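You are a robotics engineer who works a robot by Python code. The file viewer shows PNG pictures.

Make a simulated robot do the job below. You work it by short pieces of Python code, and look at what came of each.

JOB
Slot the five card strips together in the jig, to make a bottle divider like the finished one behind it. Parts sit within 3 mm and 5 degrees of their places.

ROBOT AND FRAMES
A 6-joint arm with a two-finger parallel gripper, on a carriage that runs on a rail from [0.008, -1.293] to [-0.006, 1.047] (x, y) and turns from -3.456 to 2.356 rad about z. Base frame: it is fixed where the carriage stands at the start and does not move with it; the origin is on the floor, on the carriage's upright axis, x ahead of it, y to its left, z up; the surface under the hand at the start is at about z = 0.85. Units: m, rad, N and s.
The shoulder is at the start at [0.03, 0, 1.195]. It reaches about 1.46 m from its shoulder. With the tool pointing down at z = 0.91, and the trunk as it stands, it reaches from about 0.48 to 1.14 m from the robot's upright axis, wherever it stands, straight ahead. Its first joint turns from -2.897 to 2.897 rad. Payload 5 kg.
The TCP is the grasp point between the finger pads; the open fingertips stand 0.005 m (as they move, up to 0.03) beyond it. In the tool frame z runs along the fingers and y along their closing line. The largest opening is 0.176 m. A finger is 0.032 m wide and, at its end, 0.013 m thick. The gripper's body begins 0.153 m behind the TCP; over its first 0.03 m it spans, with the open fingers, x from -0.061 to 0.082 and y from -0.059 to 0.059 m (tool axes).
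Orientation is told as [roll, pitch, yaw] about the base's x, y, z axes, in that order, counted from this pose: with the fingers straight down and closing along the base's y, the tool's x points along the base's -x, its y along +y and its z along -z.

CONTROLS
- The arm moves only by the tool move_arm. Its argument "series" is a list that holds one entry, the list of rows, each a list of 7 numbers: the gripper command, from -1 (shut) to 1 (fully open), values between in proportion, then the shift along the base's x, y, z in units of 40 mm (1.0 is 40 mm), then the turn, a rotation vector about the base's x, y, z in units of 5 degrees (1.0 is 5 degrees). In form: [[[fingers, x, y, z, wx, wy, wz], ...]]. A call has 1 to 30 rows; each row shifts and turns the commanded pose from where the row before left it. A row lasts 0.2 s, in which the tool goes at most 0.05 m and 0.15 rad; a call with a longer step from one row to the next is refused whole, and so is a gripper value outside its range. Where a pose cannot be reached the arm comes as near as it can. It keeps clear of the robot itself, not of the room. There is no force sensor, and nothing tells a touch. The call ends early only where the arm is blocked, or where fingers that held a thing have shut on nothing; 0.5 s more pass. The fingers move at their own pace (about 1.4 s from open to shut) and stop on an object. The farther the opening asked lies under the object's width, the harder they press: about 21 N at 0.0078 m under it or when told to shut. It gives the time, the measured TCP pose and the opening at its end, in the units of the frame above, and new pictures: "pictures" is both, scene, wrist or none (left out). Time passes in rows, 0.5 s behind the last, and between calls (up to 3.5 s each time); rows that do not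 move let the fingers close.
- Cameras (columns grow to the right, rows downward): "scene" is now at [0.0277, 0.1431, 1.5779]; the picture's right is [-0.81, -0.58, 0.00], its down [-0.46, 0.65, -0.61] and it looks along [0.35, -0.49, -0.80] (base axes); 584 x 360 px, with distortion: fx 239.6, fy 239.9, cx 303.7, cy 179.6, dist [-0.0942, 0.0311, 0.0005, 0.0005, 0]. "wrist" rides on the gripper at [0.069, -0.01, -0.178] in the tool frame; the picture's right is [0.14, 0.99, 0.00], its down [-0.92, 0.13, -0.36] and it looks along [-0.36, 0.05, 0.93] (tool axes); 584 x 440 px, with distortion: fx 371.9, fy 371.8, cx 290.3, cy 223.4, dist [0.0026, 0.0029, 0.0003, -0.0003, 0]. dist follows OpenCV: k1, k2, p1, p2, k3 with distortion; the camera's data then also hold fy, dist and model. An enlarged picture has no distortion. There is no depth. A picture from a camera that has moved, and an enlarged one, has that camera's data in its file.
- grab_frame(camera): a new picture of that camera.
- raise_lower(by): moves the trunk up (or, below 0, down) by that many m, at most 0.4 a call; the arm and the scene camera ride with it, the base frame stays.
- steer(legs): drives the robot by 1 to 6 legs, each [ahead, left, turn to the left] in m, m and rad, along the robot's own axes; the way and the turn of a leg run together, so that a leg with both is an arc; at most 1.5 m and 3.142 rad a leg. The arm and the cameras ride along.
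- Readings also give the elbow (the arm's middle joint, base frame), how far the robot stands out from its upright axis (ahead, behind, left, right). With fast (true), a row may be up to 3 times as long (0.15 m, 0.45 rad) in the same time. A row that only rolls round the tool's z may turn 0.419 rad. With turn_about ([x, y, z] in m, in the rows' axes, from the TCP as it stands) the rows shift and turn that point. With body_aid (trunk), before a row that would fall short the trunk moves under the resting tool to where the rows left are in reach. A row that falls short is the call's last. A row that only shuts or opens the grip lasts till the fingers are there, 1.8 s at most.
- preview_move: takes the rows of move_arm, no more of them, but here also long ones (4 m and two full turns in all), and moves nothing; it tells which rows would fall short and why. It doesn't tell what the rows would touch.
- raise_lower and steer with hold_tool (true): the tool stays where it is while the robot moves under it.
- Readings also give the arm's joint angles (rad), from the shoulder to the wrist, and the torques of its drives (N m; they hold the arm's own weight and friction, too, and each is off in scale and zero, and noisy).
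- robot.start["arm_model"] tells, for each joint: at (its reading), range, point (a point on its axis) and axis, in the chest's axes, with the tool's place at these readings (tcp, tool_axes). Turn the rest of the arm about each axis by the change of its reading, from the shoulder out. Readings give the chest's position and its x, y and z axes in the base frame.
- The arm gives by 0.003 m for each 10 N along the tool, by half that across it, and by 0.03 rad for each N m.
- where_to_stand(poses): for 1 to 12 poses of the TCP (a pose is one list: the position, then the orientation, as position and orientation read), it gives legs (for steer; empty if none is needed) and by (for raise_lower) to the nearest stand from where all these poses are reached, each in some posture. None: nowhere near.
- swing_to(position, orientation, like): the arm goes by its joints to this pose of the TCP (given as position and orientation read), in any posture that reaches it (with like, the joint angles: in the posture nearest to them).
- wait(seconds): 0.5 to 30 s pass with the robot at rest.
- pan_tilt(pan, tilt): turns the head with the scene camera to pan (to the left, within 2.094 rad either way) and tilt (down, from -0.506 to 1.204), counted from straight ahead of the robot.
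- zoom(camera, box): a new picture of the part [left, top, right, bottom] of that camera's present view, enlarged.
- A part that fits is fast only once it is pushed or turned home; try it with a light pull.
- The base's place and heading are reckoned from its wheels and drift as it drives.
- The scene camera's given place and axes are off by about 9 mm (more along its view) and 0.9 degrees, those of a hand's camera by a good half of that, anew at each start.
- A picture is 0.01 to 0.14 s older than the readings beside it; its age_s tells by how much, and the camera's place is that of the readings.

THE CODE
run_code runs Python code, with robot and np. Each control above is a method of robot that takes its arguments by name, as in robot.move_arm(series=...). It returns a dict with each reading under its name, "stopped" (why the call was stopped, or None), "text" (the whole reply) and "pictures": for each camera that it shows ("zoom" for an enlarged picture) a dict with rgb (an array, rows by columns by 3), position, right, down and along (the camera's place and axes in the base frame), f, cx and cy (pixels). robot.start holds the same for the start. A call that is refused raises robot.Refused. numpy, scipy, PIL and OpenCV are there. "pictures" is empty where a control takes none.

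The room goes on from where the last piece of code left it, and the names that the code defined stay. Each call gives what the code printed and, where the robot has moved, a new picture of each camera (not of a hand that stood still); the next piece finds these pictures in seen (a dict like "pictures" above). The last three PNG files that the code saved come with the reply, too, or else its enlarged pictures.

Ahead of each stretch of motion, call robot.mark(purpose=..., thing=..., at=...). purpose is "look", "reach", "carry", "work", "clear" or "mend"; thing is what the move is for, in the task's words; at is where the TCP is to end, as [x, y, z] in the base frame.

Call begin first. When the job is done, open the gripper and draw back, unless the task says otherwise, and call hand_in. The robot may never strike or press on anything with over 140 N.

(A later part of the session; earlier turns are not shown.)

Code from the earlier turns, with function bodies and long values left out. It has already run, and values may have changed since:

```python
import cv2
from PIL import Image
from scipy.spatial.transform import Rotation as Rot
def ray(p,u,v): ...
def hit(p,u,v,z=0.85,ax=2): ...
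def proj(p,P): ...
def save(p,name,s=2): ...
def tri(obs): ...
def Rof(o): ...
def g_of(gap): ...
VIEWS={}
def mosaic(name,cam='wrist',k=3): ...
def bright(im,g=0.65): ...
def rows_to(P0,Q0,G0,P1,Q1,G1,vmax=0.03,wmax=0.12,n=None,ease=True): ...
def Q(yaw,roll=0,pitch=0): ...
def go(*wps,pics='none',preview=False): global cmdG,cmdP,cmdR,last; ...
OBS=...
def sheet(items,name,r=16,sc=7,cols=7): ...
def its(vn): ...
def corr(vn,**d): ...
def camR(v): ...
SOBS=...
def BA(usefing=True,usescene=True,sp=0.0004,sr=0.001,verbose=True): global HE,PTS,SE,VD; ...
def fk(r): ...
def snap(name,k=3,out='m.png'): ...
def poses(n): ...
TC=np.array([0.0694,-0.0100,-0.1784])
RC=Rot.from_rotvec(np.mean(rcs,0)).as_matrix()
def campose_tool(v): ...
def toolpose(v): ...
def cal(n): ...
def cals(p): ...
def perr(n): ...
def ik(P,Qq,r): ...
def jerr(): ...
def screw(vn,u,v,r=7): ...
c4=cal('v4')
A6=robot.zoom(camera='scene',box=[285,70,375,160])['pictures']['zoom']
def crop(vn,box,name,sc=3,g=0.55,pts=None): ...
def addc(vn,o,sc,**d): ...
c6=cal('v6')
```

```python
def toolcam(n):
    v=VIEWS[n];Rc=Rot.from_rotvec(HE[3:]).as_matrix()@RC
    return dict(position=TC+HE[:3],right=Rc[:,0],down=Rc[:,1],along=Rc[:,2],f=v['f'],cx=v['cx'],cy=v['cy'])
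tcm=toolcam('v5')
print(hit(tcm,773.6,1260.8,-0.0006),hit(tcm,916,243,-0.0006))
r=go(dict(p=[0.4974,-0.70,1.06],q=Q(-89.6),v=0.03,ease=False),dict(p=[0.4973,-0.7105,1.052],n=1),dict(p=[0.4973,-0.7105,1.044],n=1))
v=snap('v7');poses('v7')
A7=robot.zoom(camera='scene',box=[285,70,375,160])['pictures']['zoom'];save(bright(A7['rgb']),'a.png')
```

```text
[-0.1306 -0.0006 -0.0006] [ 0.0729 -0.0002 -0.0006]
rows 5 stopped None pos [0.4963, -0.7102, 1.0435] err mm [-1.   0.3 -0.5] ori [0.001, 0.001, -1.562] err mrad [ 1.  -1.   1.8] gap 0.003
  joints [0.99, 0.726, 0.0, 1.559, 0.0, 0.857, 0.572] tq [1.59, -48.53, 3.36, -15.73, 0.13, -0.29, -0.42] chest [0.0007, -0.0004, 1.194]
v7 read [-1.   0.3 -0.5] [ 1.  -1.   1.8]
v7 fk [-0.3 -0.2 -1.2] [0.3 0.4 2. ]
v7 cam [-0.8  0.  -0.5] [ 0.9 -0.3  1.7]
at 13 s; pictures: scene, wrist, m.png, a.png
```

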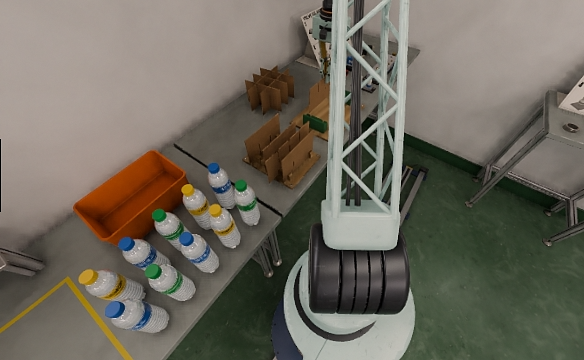

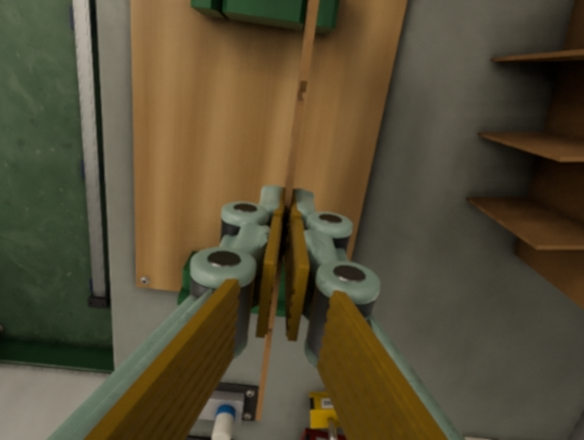

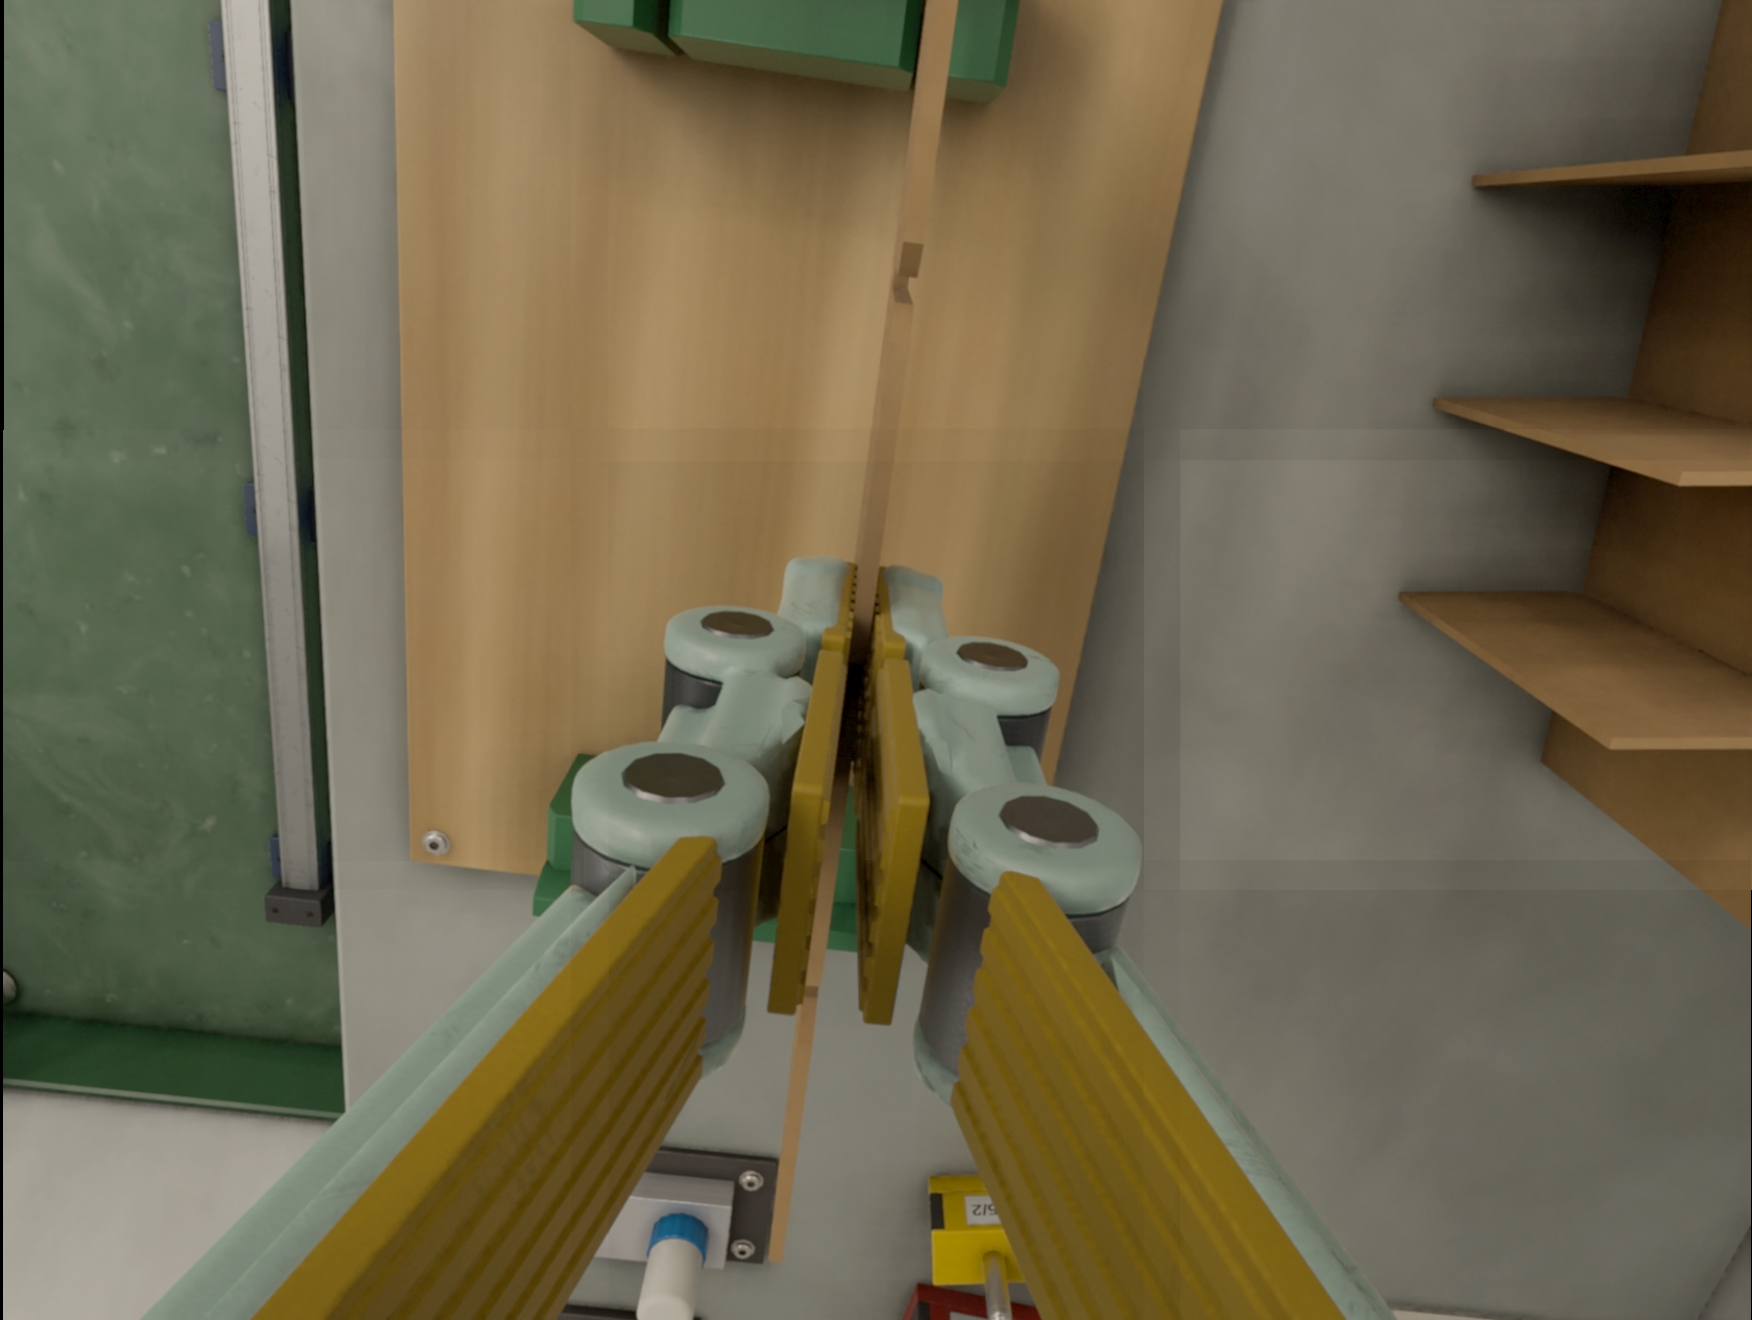

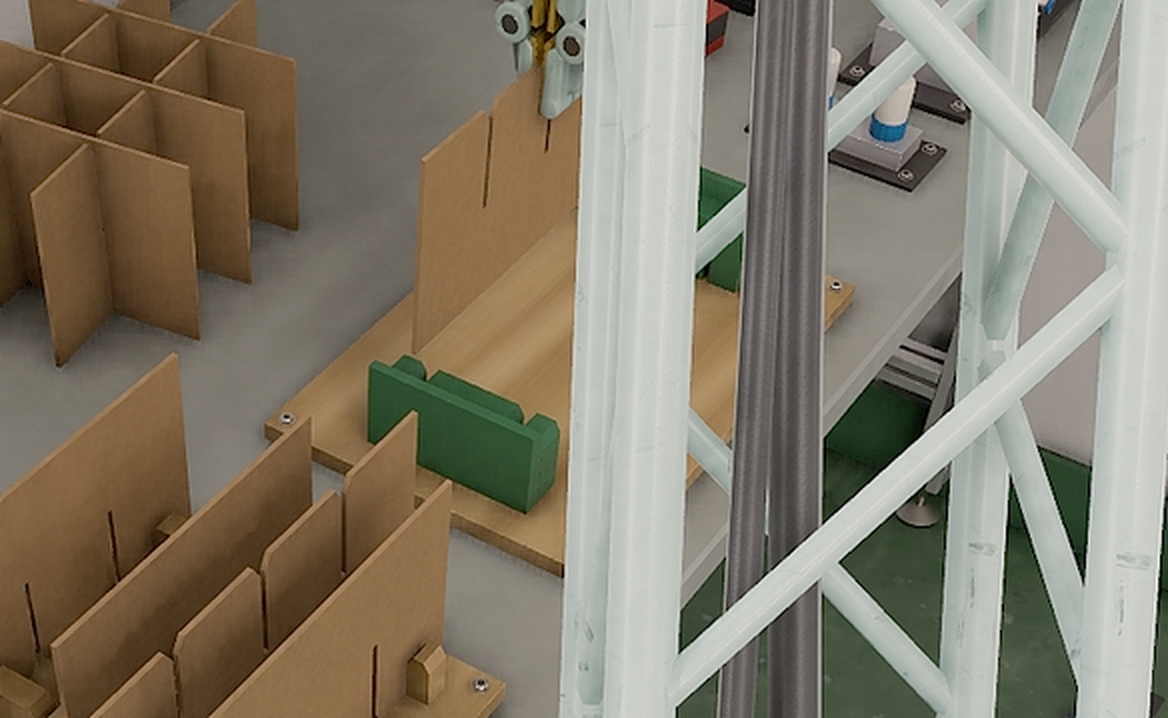

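```python
OBS['v7']=dict(JS4=screw('v7',433,844))
c7=cal('v7')
it=[('v7',k,tuple(proj(c7,PTS[k])[0])) for k in ['G1','G2','G3','G4','G6','JS4']]
sheet(it,'a.png',cols=6)
corn=np.array([[0.1305,-0.0001,-0.0006],[0.1305,-0.0001,0.1194],[-0.1305,-0.0006,0.1194]])
Wc=c7['pt']+corn@c7['Rt'].T;print(Wc)
print(proj(cals(A7),Wc)*2+.5, proj(cals(A7),[PTS['W1'],PTS['W3'],PTS['JS1'],PTS['G4']])*2+.5)
VIEWS['A7']=A7;crop('A7',[170,60,300,230],'b.png',6,pts=proj(cals(A7),list(Wc)+[PTS[k] for k in ['W1','W2','W3','W4','G4','G6','G3']]));del VIEWS['A7']
```

```text
[[ 0.4953 -0.58    1.0442]
 [ 0.4954 -0.5799  0.9242]
 [ 0.4971 -0.8409  0.924 ]]
[[421.277  162.6591]
 [414.0146 355.8749]
 [641.501  145.609 ]] [[367.2776 366.9758]
 [531.4946 439.5459]
 [286.336  417.373 ]
 [437.7508 370.4189]]
at 13 s; pictures: a.png, b.png
```

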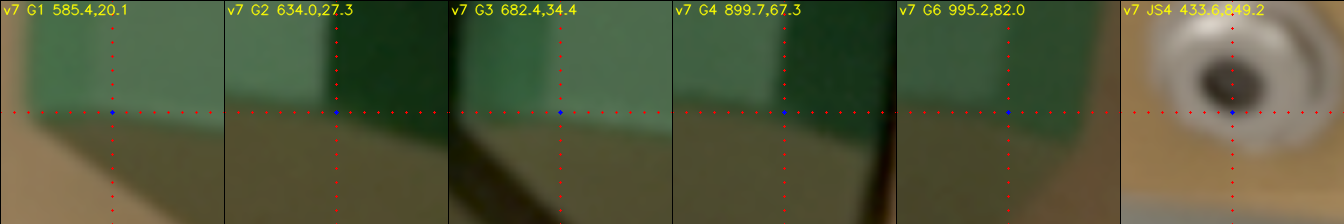

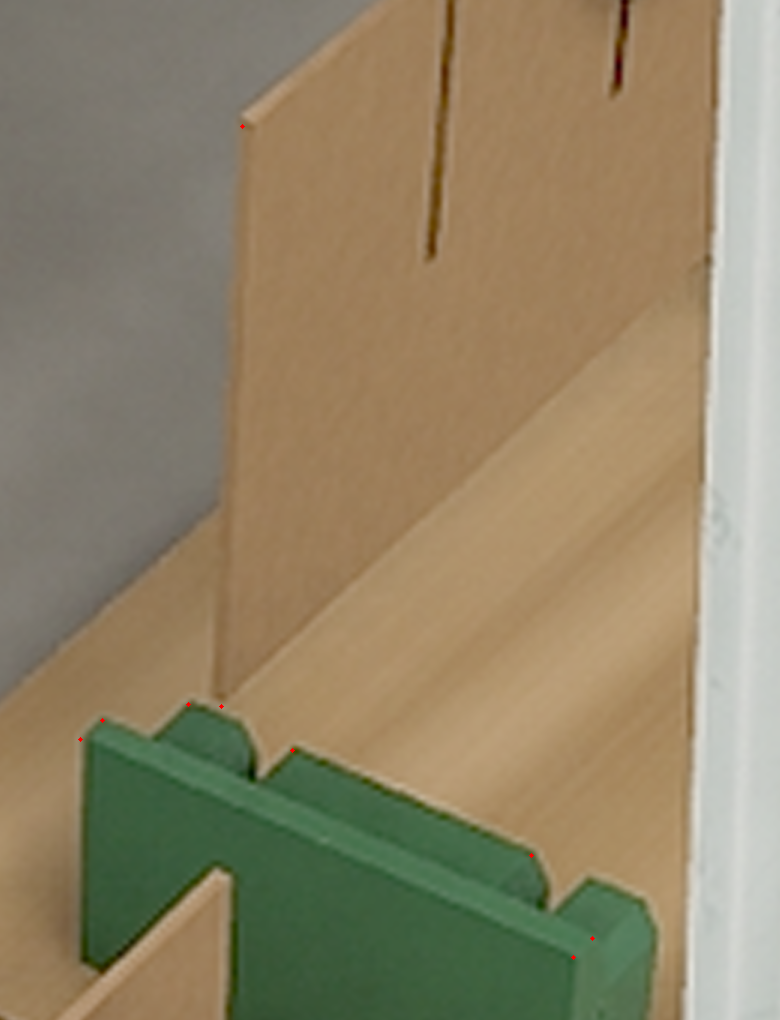

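```python
OBS['v7'].update(G1=(582.3,19.3),G2=(632.4,26.3),G3=(680.1,33.7),G4=(898.1,66.2),G6=(993.6,81.0))
BA(sp=0.00035,sr=0.0007,verbose=False);perr('v7');print({k:PTS[k] for k in ['JS1','JS2','JS4','G4b','G5b','G2b','G3b','FB','F1','W1']})
r=go(dict(p=[0.4980,-0.7104,1.034],n=1),dict(p=[0.4980,-0.7104,1.012],n=3,ease=False),dict(p=[0.4980,-0.7104,0.984],n=2),dict(p=[0.4980,-0.7104,0.9785],n=1))
v=snap('v8');poses('v8')
A8=robot.zoom(camera='scene',box=[285,70,375,160])['pictures']['zoom'];save(bright(A8['rgb']),'a.png')
```

```text
v0 rms 0.27 {} [ 0.16 -0.29  0.13 -0.42  0.1   0.08]
v1 rms 0.31 {} [ 0.31  0.    0.15  0.27 -0.61 -0.75]
v2 rms 0.24 {} [-0.28  0.12 -0.25 -0.66  0.43  1.06]
v3 rms 0.14 {} [-0.57  0.46 -0.19  0.14  0.17 -0.14]
v4 rms 0.17 {} [ 0.04 -0.18  0.2   0.17  0.11 -0.52]
v6 rms 0.30 {} [ 0.   -0.02 -0.23  0.66 -0.43  0.57]
v7 rms 0.26 {} [ 0.24 -0.05  0.17 -0.4   0.04 -0.19]
scene rms 0.47
scene rms 0.38
scene rms 0.65
fing [[1.2, 0.1], [0.2, -0.7], [0.8, -0.0], [0.7, 0.5]] [ 0.7787 -0.0516 -0.6172]
he [ 4.6892  3.2645  3.9995 -1.374  -7.0685  6.8539] sd [0.43 0.27 1.98 0.85 0.9  0.92] se [  0.0358   4.1419   3.7782  -6.7367  11.5247 -13.0031] cost 37.42106296024625
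v7 true-cmd [-0.5 -0.  -0.4] [ 0.5 -0.3  1.5]
{'JS1': array([ 0.5682, -0.5549,  0.8626]), 'JS2': array([ 0.3581, -0.5563,  0.8626]), 'JS4': array([ 0.3599, -0.8668,  0.8626]), 'G4b': array([ 0.4942, -0.5983,  0.8987]), 'G5b': array([ 0.4986, -0.5983,  0.8986]), 'G2b': array([ 0.4284, -0.5988,  0.8983]), 'G3b': array([ 0.4324, -0.5988,  0.8982]), 'FB': array([ 0.5199, -0.8237,  0.859 ]), 'F1': array([ 0.5205, -0.8575,  0.9108]), 'W1': array([ 0.518 , -0.5665,  0.9146])}
rows 7 stopped None pos [0.4983, -0.7107, 0.9796] err mm [ 0.3 -0.3  1.1] ori [0.001, 0.001, -1.562] err mrad [ 1.  -1.   1.8] gap 0.003
  joints [0.988, 0.789, 0.0, 1.588, 0.0, 0.764, 0.572] tq [1.6, -49.12, 2.05, -14.45, 0.13, -0.42, -0.46] chest [0.0007, -0.0003, 1.1941]
v8 read [ 0.3 -0.3  1.1] [ 1.  -1.   1.8]
v8 fk [ 1.1 -0.4  0.1] [-0.6 -0.3  3.9]
v8 cam [ 0.6 -0.5  0.5] [ 0.4 -0.7  2.6]
at 15 s; pictures: scene, wrist, m.png, a.png
```

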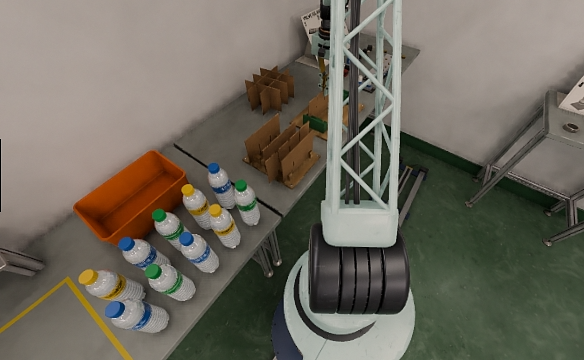

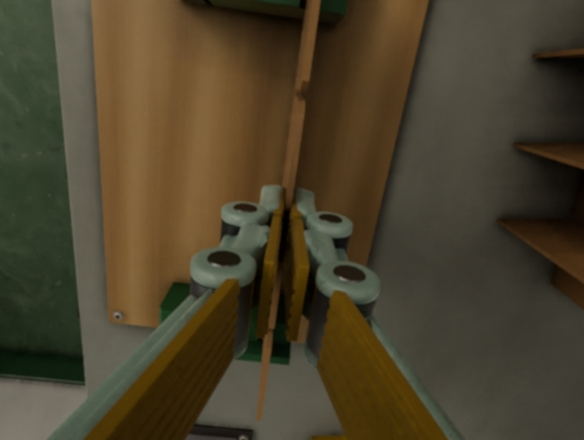

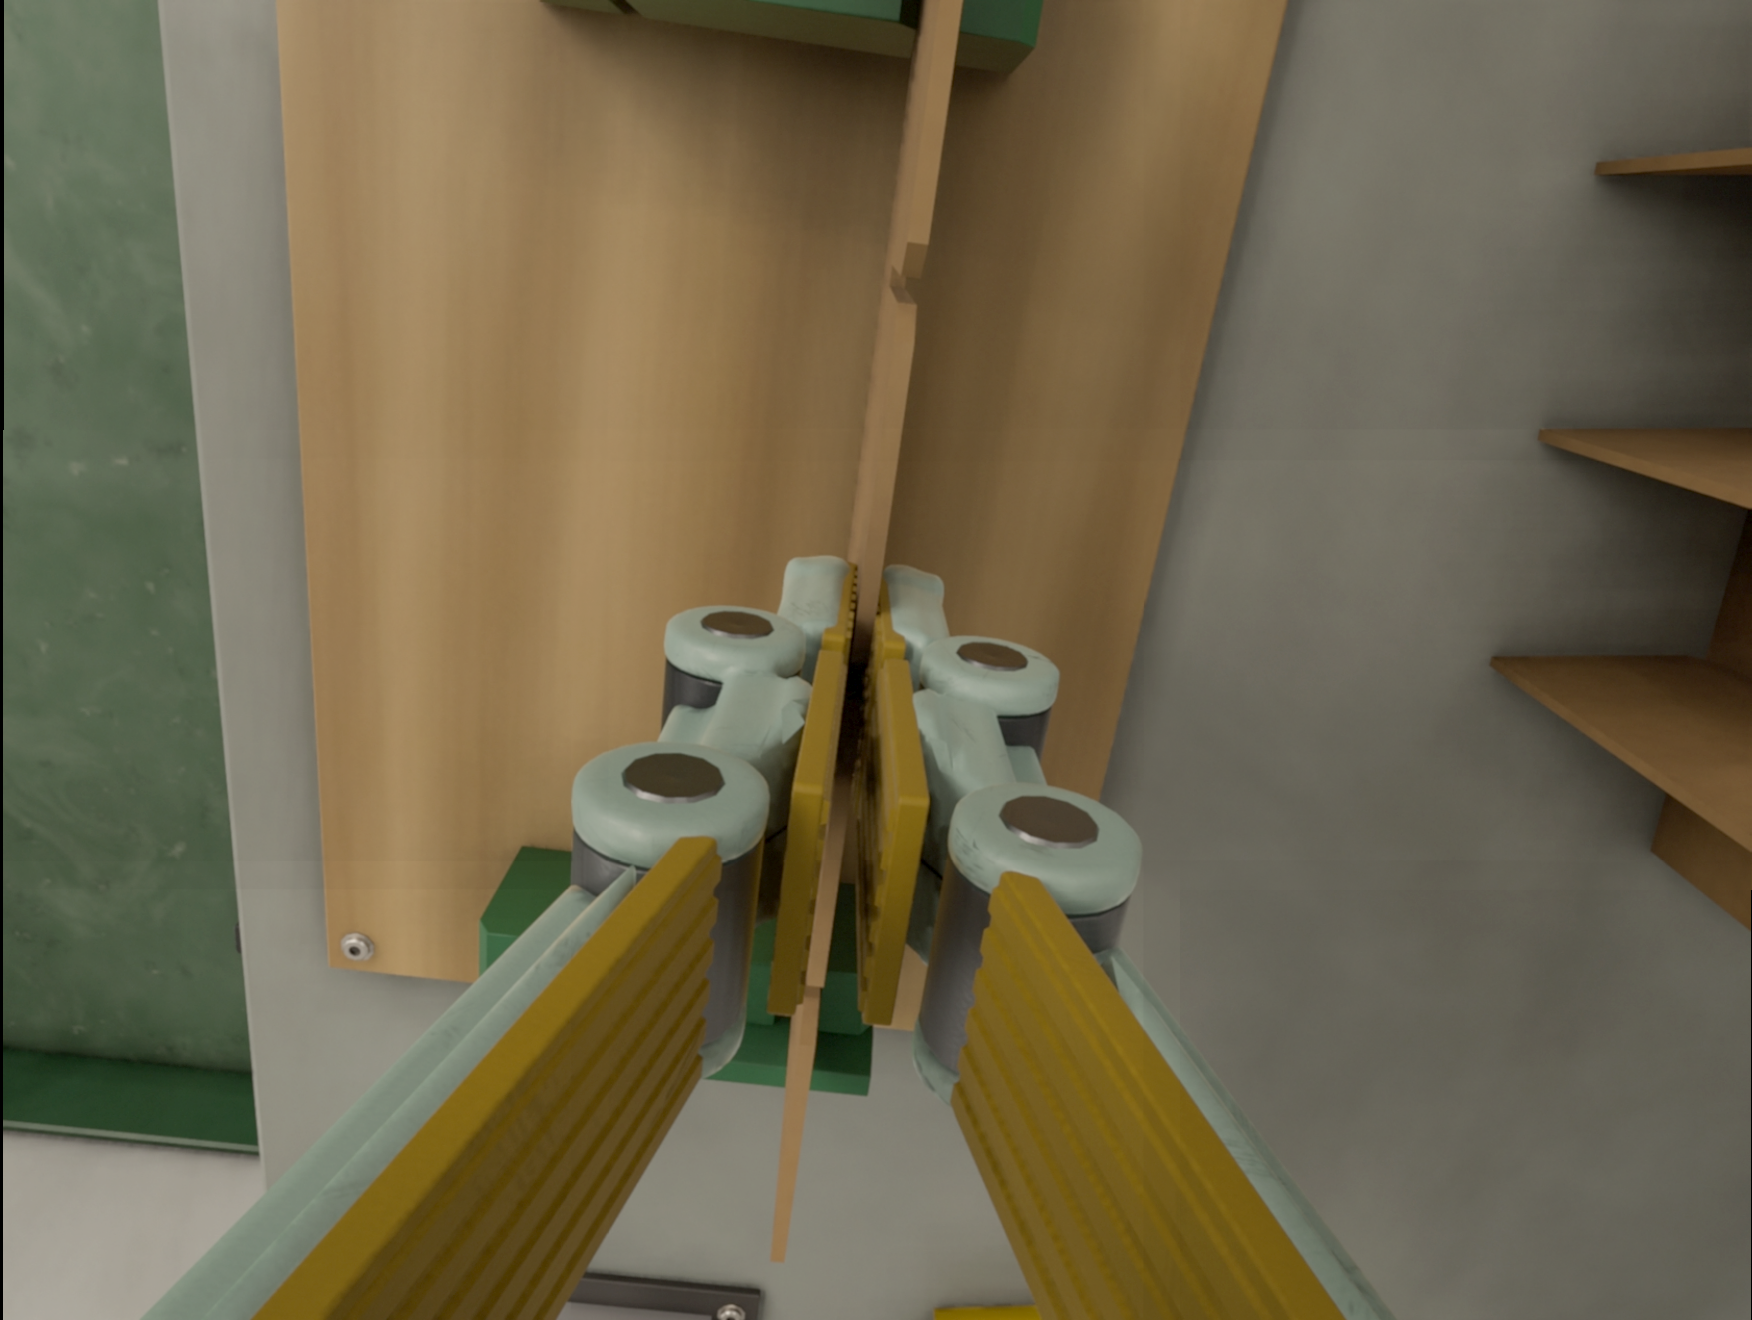

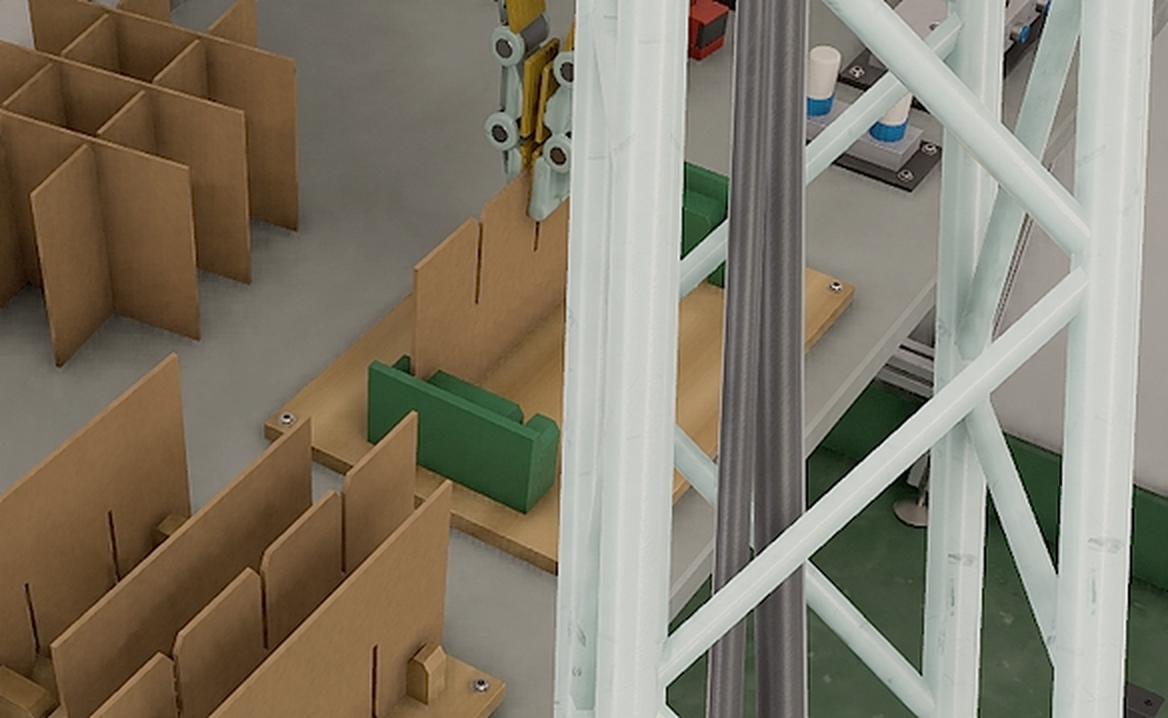

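```python
robot.mark(purpose='clear',thing='first long card strip',at=[0.497,-0.7104,1.02])
r=go(dict(gap=0.02,n=1),dict(p=[0.497,-0.7104,1.022],n=2))
v=snap('v9',out='a.png')
robot.mark(purpose='reach',thing='second long card strip',at=[0.4295,-0.3504,0.978])
r=go(dict(p=[0.493,-0.688,1.04],n=1),dict(p=[0.434,-0.376,1.04],q=Q(-89.55),v=0.04,ease=False),dict(p=[0.430,-0.354,1.03],n=1),dict(p=[0.4293,-0.3503,1.012],n=1),dict(p=[0.4293,-0.3503,0.985],gap=0.016,n=2),dict(p=[0.4293,-0.3503,0.978],n=1))
v=snap('v10');poses('v10')
```

```text
rows 3 stopped None pos [0.4957, -0.7108, 1.0233] err mm [-1.3 -0.4  1.3] ori [0.002, -0.001, -1.562] err mrad [-1.  -2.   1.8] gap 0.0201
  joints [0.991, 0.745, 0.0, 1.571, 0.002, 0.824, 0.569] tq [0.84, -48.25, 2.68, -15.6, 0.05, -0.26, -0.34] chest [0.0008, -0.0005, 1.194]
rows 14 stopped None pos [0.4284, -0.3496, 0.9776] err mm [-0.9  0.7 -0.4] ori [0.002, 0.003, -1.562] err mrad [ 3.  -2.   0.9] gap 0.0158
  joints [0.723, 0.49, 0.0, 2.346, 0.01, 0.305, 0.829] tq [1.17, -33.24, 2.91, -7.7, 0.2, -0.36, -0.38] chest [0.0008, -0.0005, 1.194]
v10 read [-0.9  0.7 -0.4] [ 3.  -2.   0.9]
v10 fk [-0.4 -0.2 -0.1] [ 1.9 -2.3  1.6]
v10 cam [-1.   0.3 -0. ] [ 2.7 -2.6  0.7]
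at 20 s; pictures: scene, wrist, a.png, m.png
```

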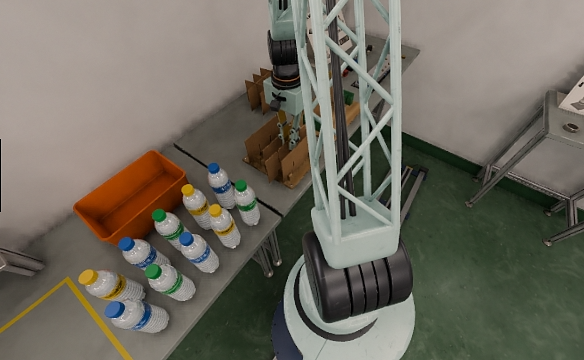

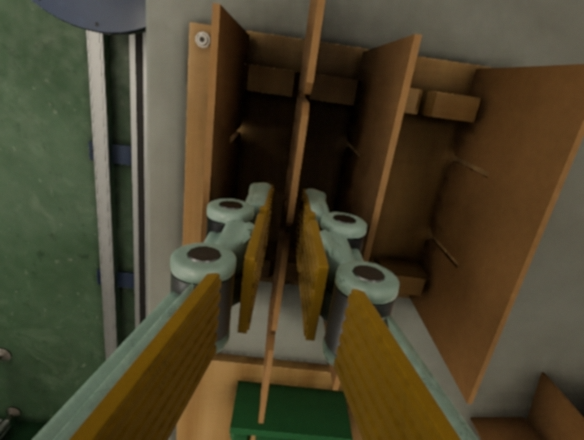

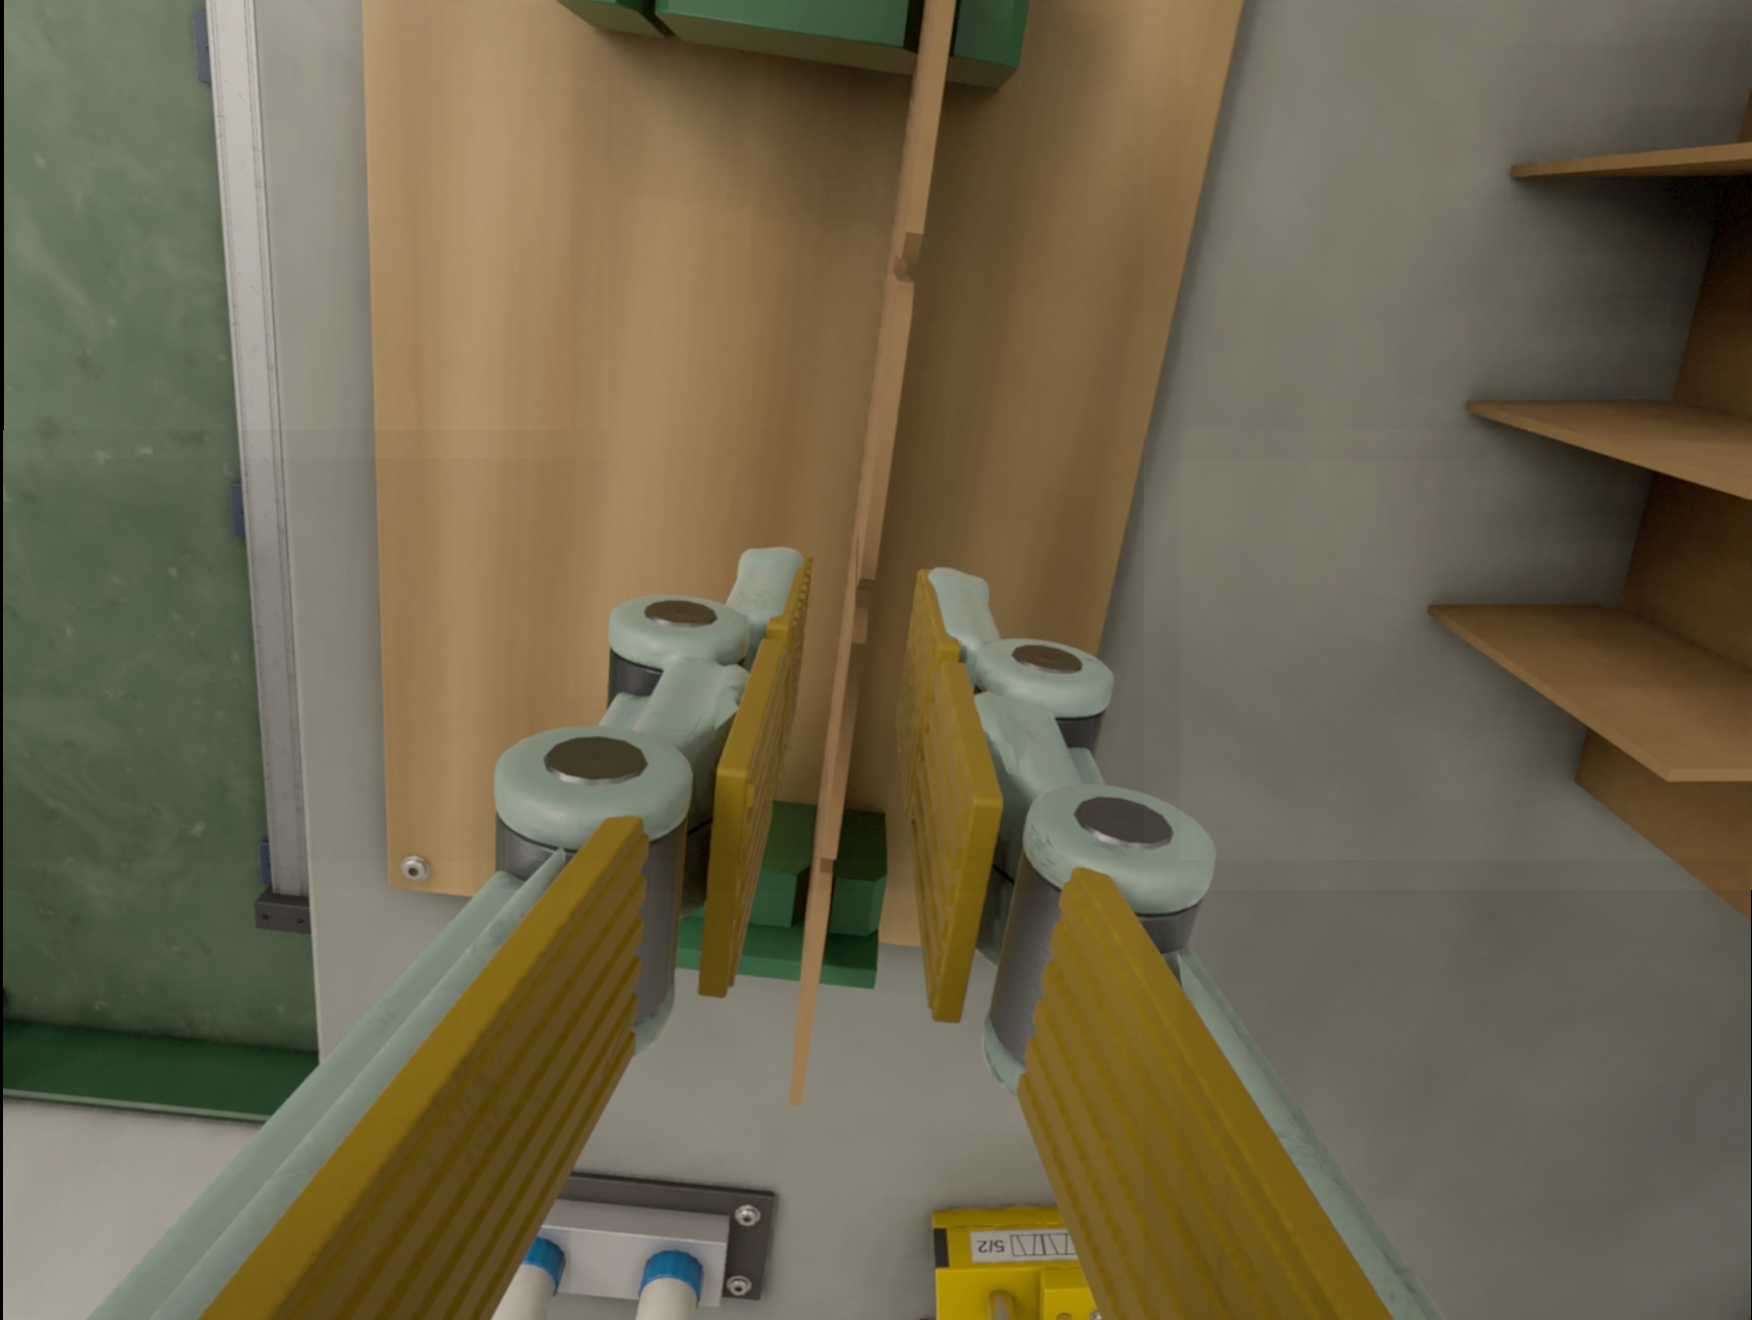

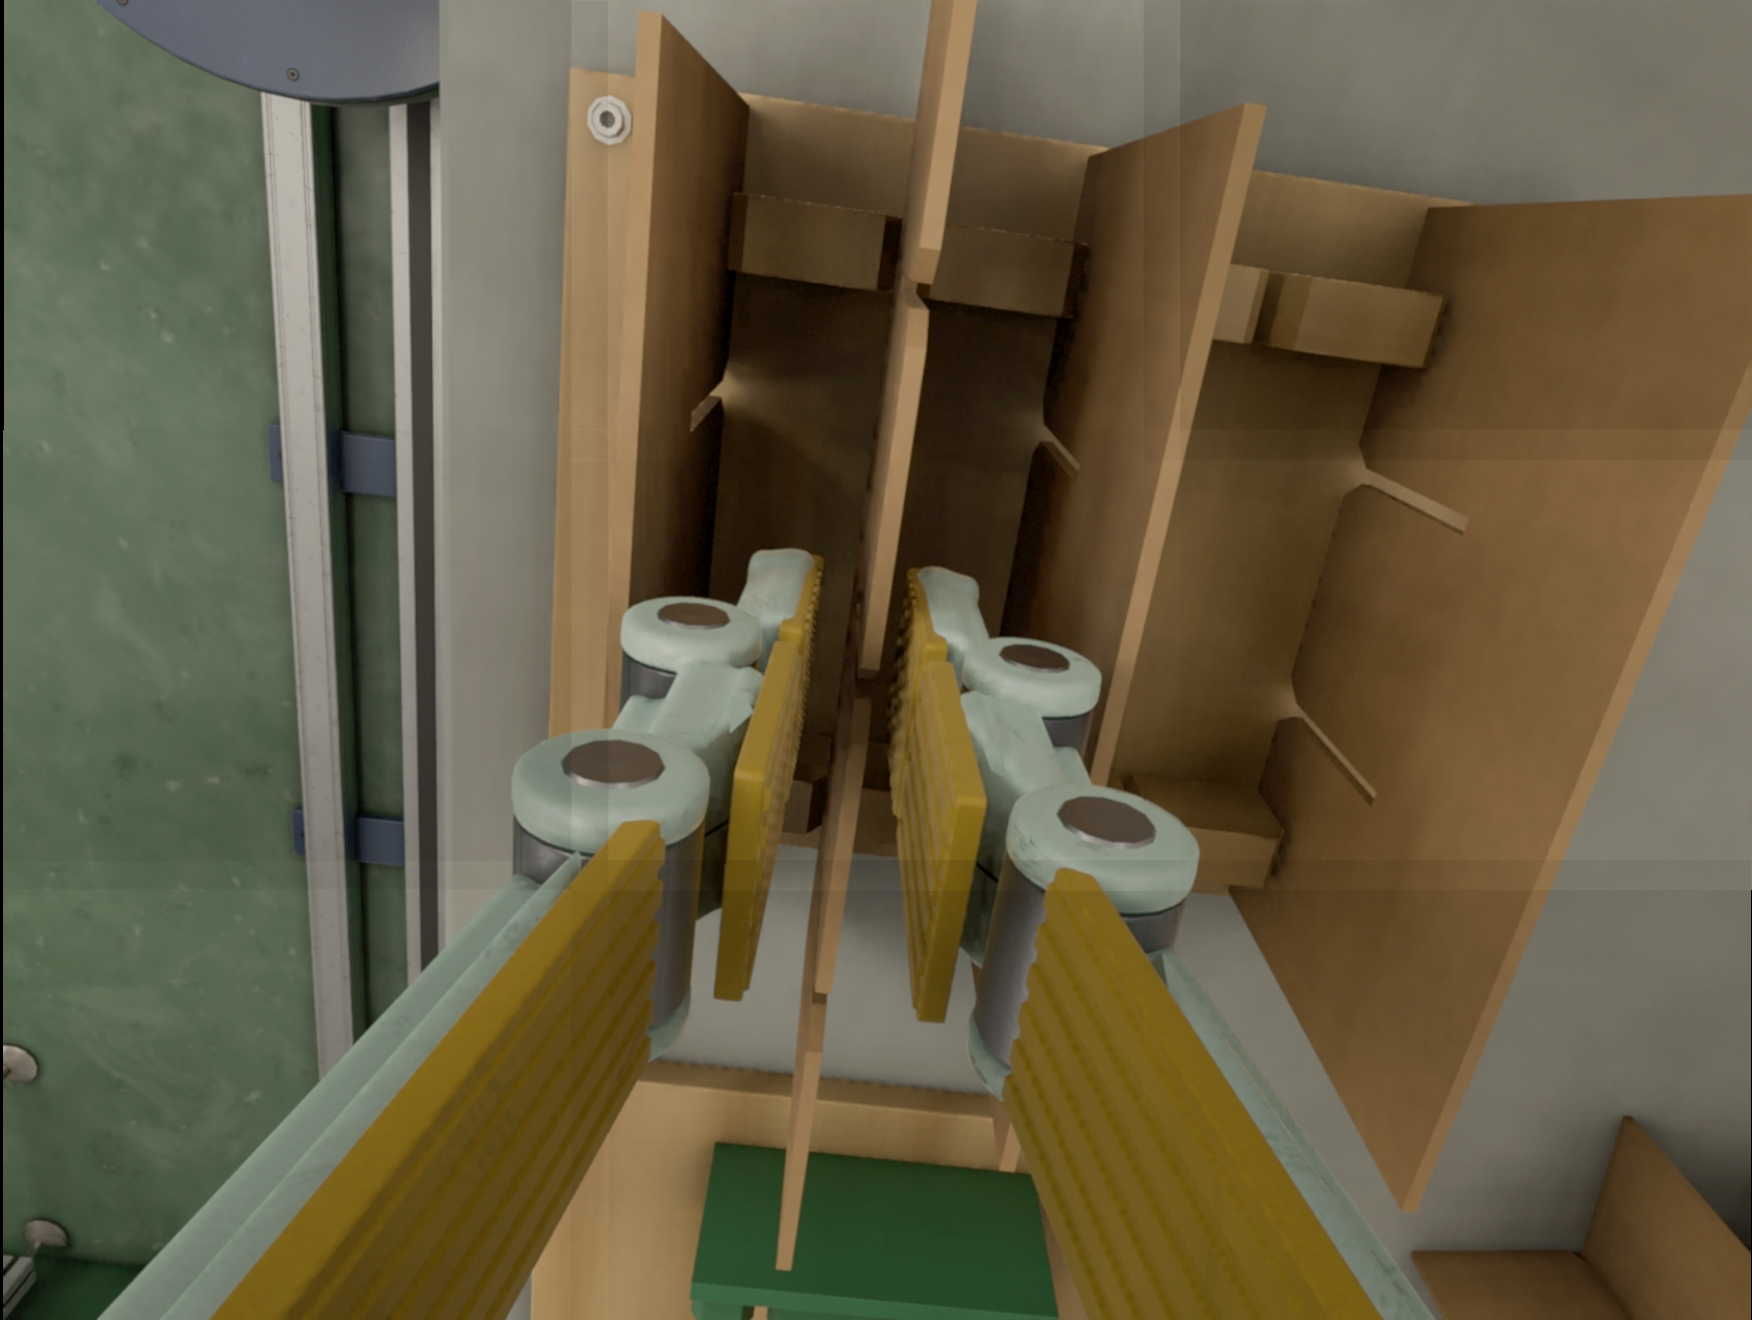

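```python
r=go(dict(p=[0.4308,-0.3504,0.978],gap=0.0125,n=1),dict(gap=0,n=1))
v=snap('v11',out='a.png');poses('v11')
assert 0.002<r['finger_gap']<0.0045
robot.mark(purpose='carry',thing='second long card strip',at=[0.4311,-0.7111,0.978])
r=go(dict(p=[0.4305,-0.3504,1.03],v=0.02),dict(p=[0.4305,-0.365,1.053],n=1),dict(p=[0.4305,-0.395,1.062],n=1),dict(p=[0.4311,-0.69,1.06],q=Q(-89.65),v=0.038,ease=False),dict(p=[0.4311,-0.708,1.053],n=1),dict(p=[0.4311,-0.7108,1.043],n=1))
v=snap('v12');poses('v12')
A12=robot.zoom(camera='scene',box=[285,70,375,160])['pictures']['zoom'];save(bright(A12['rgb']),'b.png')
```

```text
rows 2 stopped None pos [0.4309, -0.3508, 0.979] err mm [ 0.1 -0.4  1. ] ori [0.002, 0.003, -1.562] err mrad [ 3.  -2.   0.9] gap 0.0029
  joints [0.723, 0.49, 0.0, 2.34, 0.01, 0.309, 0.831] tq [1.48, -33.29, 3.57, -8.18, 0.02, -0.34, -0.42] chest [0.0008, -0.0004, 1.194]
v11 read [ 0.1 -0.4  1. ] [ 3.  -2.   0.9]
v11 fk [ 0.6 -2.2  1.1] [ 0.5 -3.9 -0.4]
v11 cam [ 0.5 -1.4  0.9] [ 1.9 -3.1  1.1]
rows 16 stopped None pos [0.4324, -0.7112, 1.0423] err mm [ 1.3 -0.4 -0.7] ori [0.003, 0.0, -1.562] err mrad [ 0.  -3.   2.7] gap 0.0029
  joints [1.058, 0.686, 0.0, 1.651, 0.003, 0.803, 0.501] tq [0.62, -45.04, 2.8, -15.39, 0.13, -0.32, -0.47] chest [0.0007, -0.0002, 1.1941]
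v12 read [ 1.3 -0.4 -0.7] [ 0.  -3.   2.7]
v12 fk [ 1.1 -1.  -1.3] [-0.6 -2.6  3.7]
v12 cam [ 0.8 -1.2 -1.3] [-0.  -3.2  3.8]
at 24 s; pictures: scene, wrist, a.png, m.png, b.png
```

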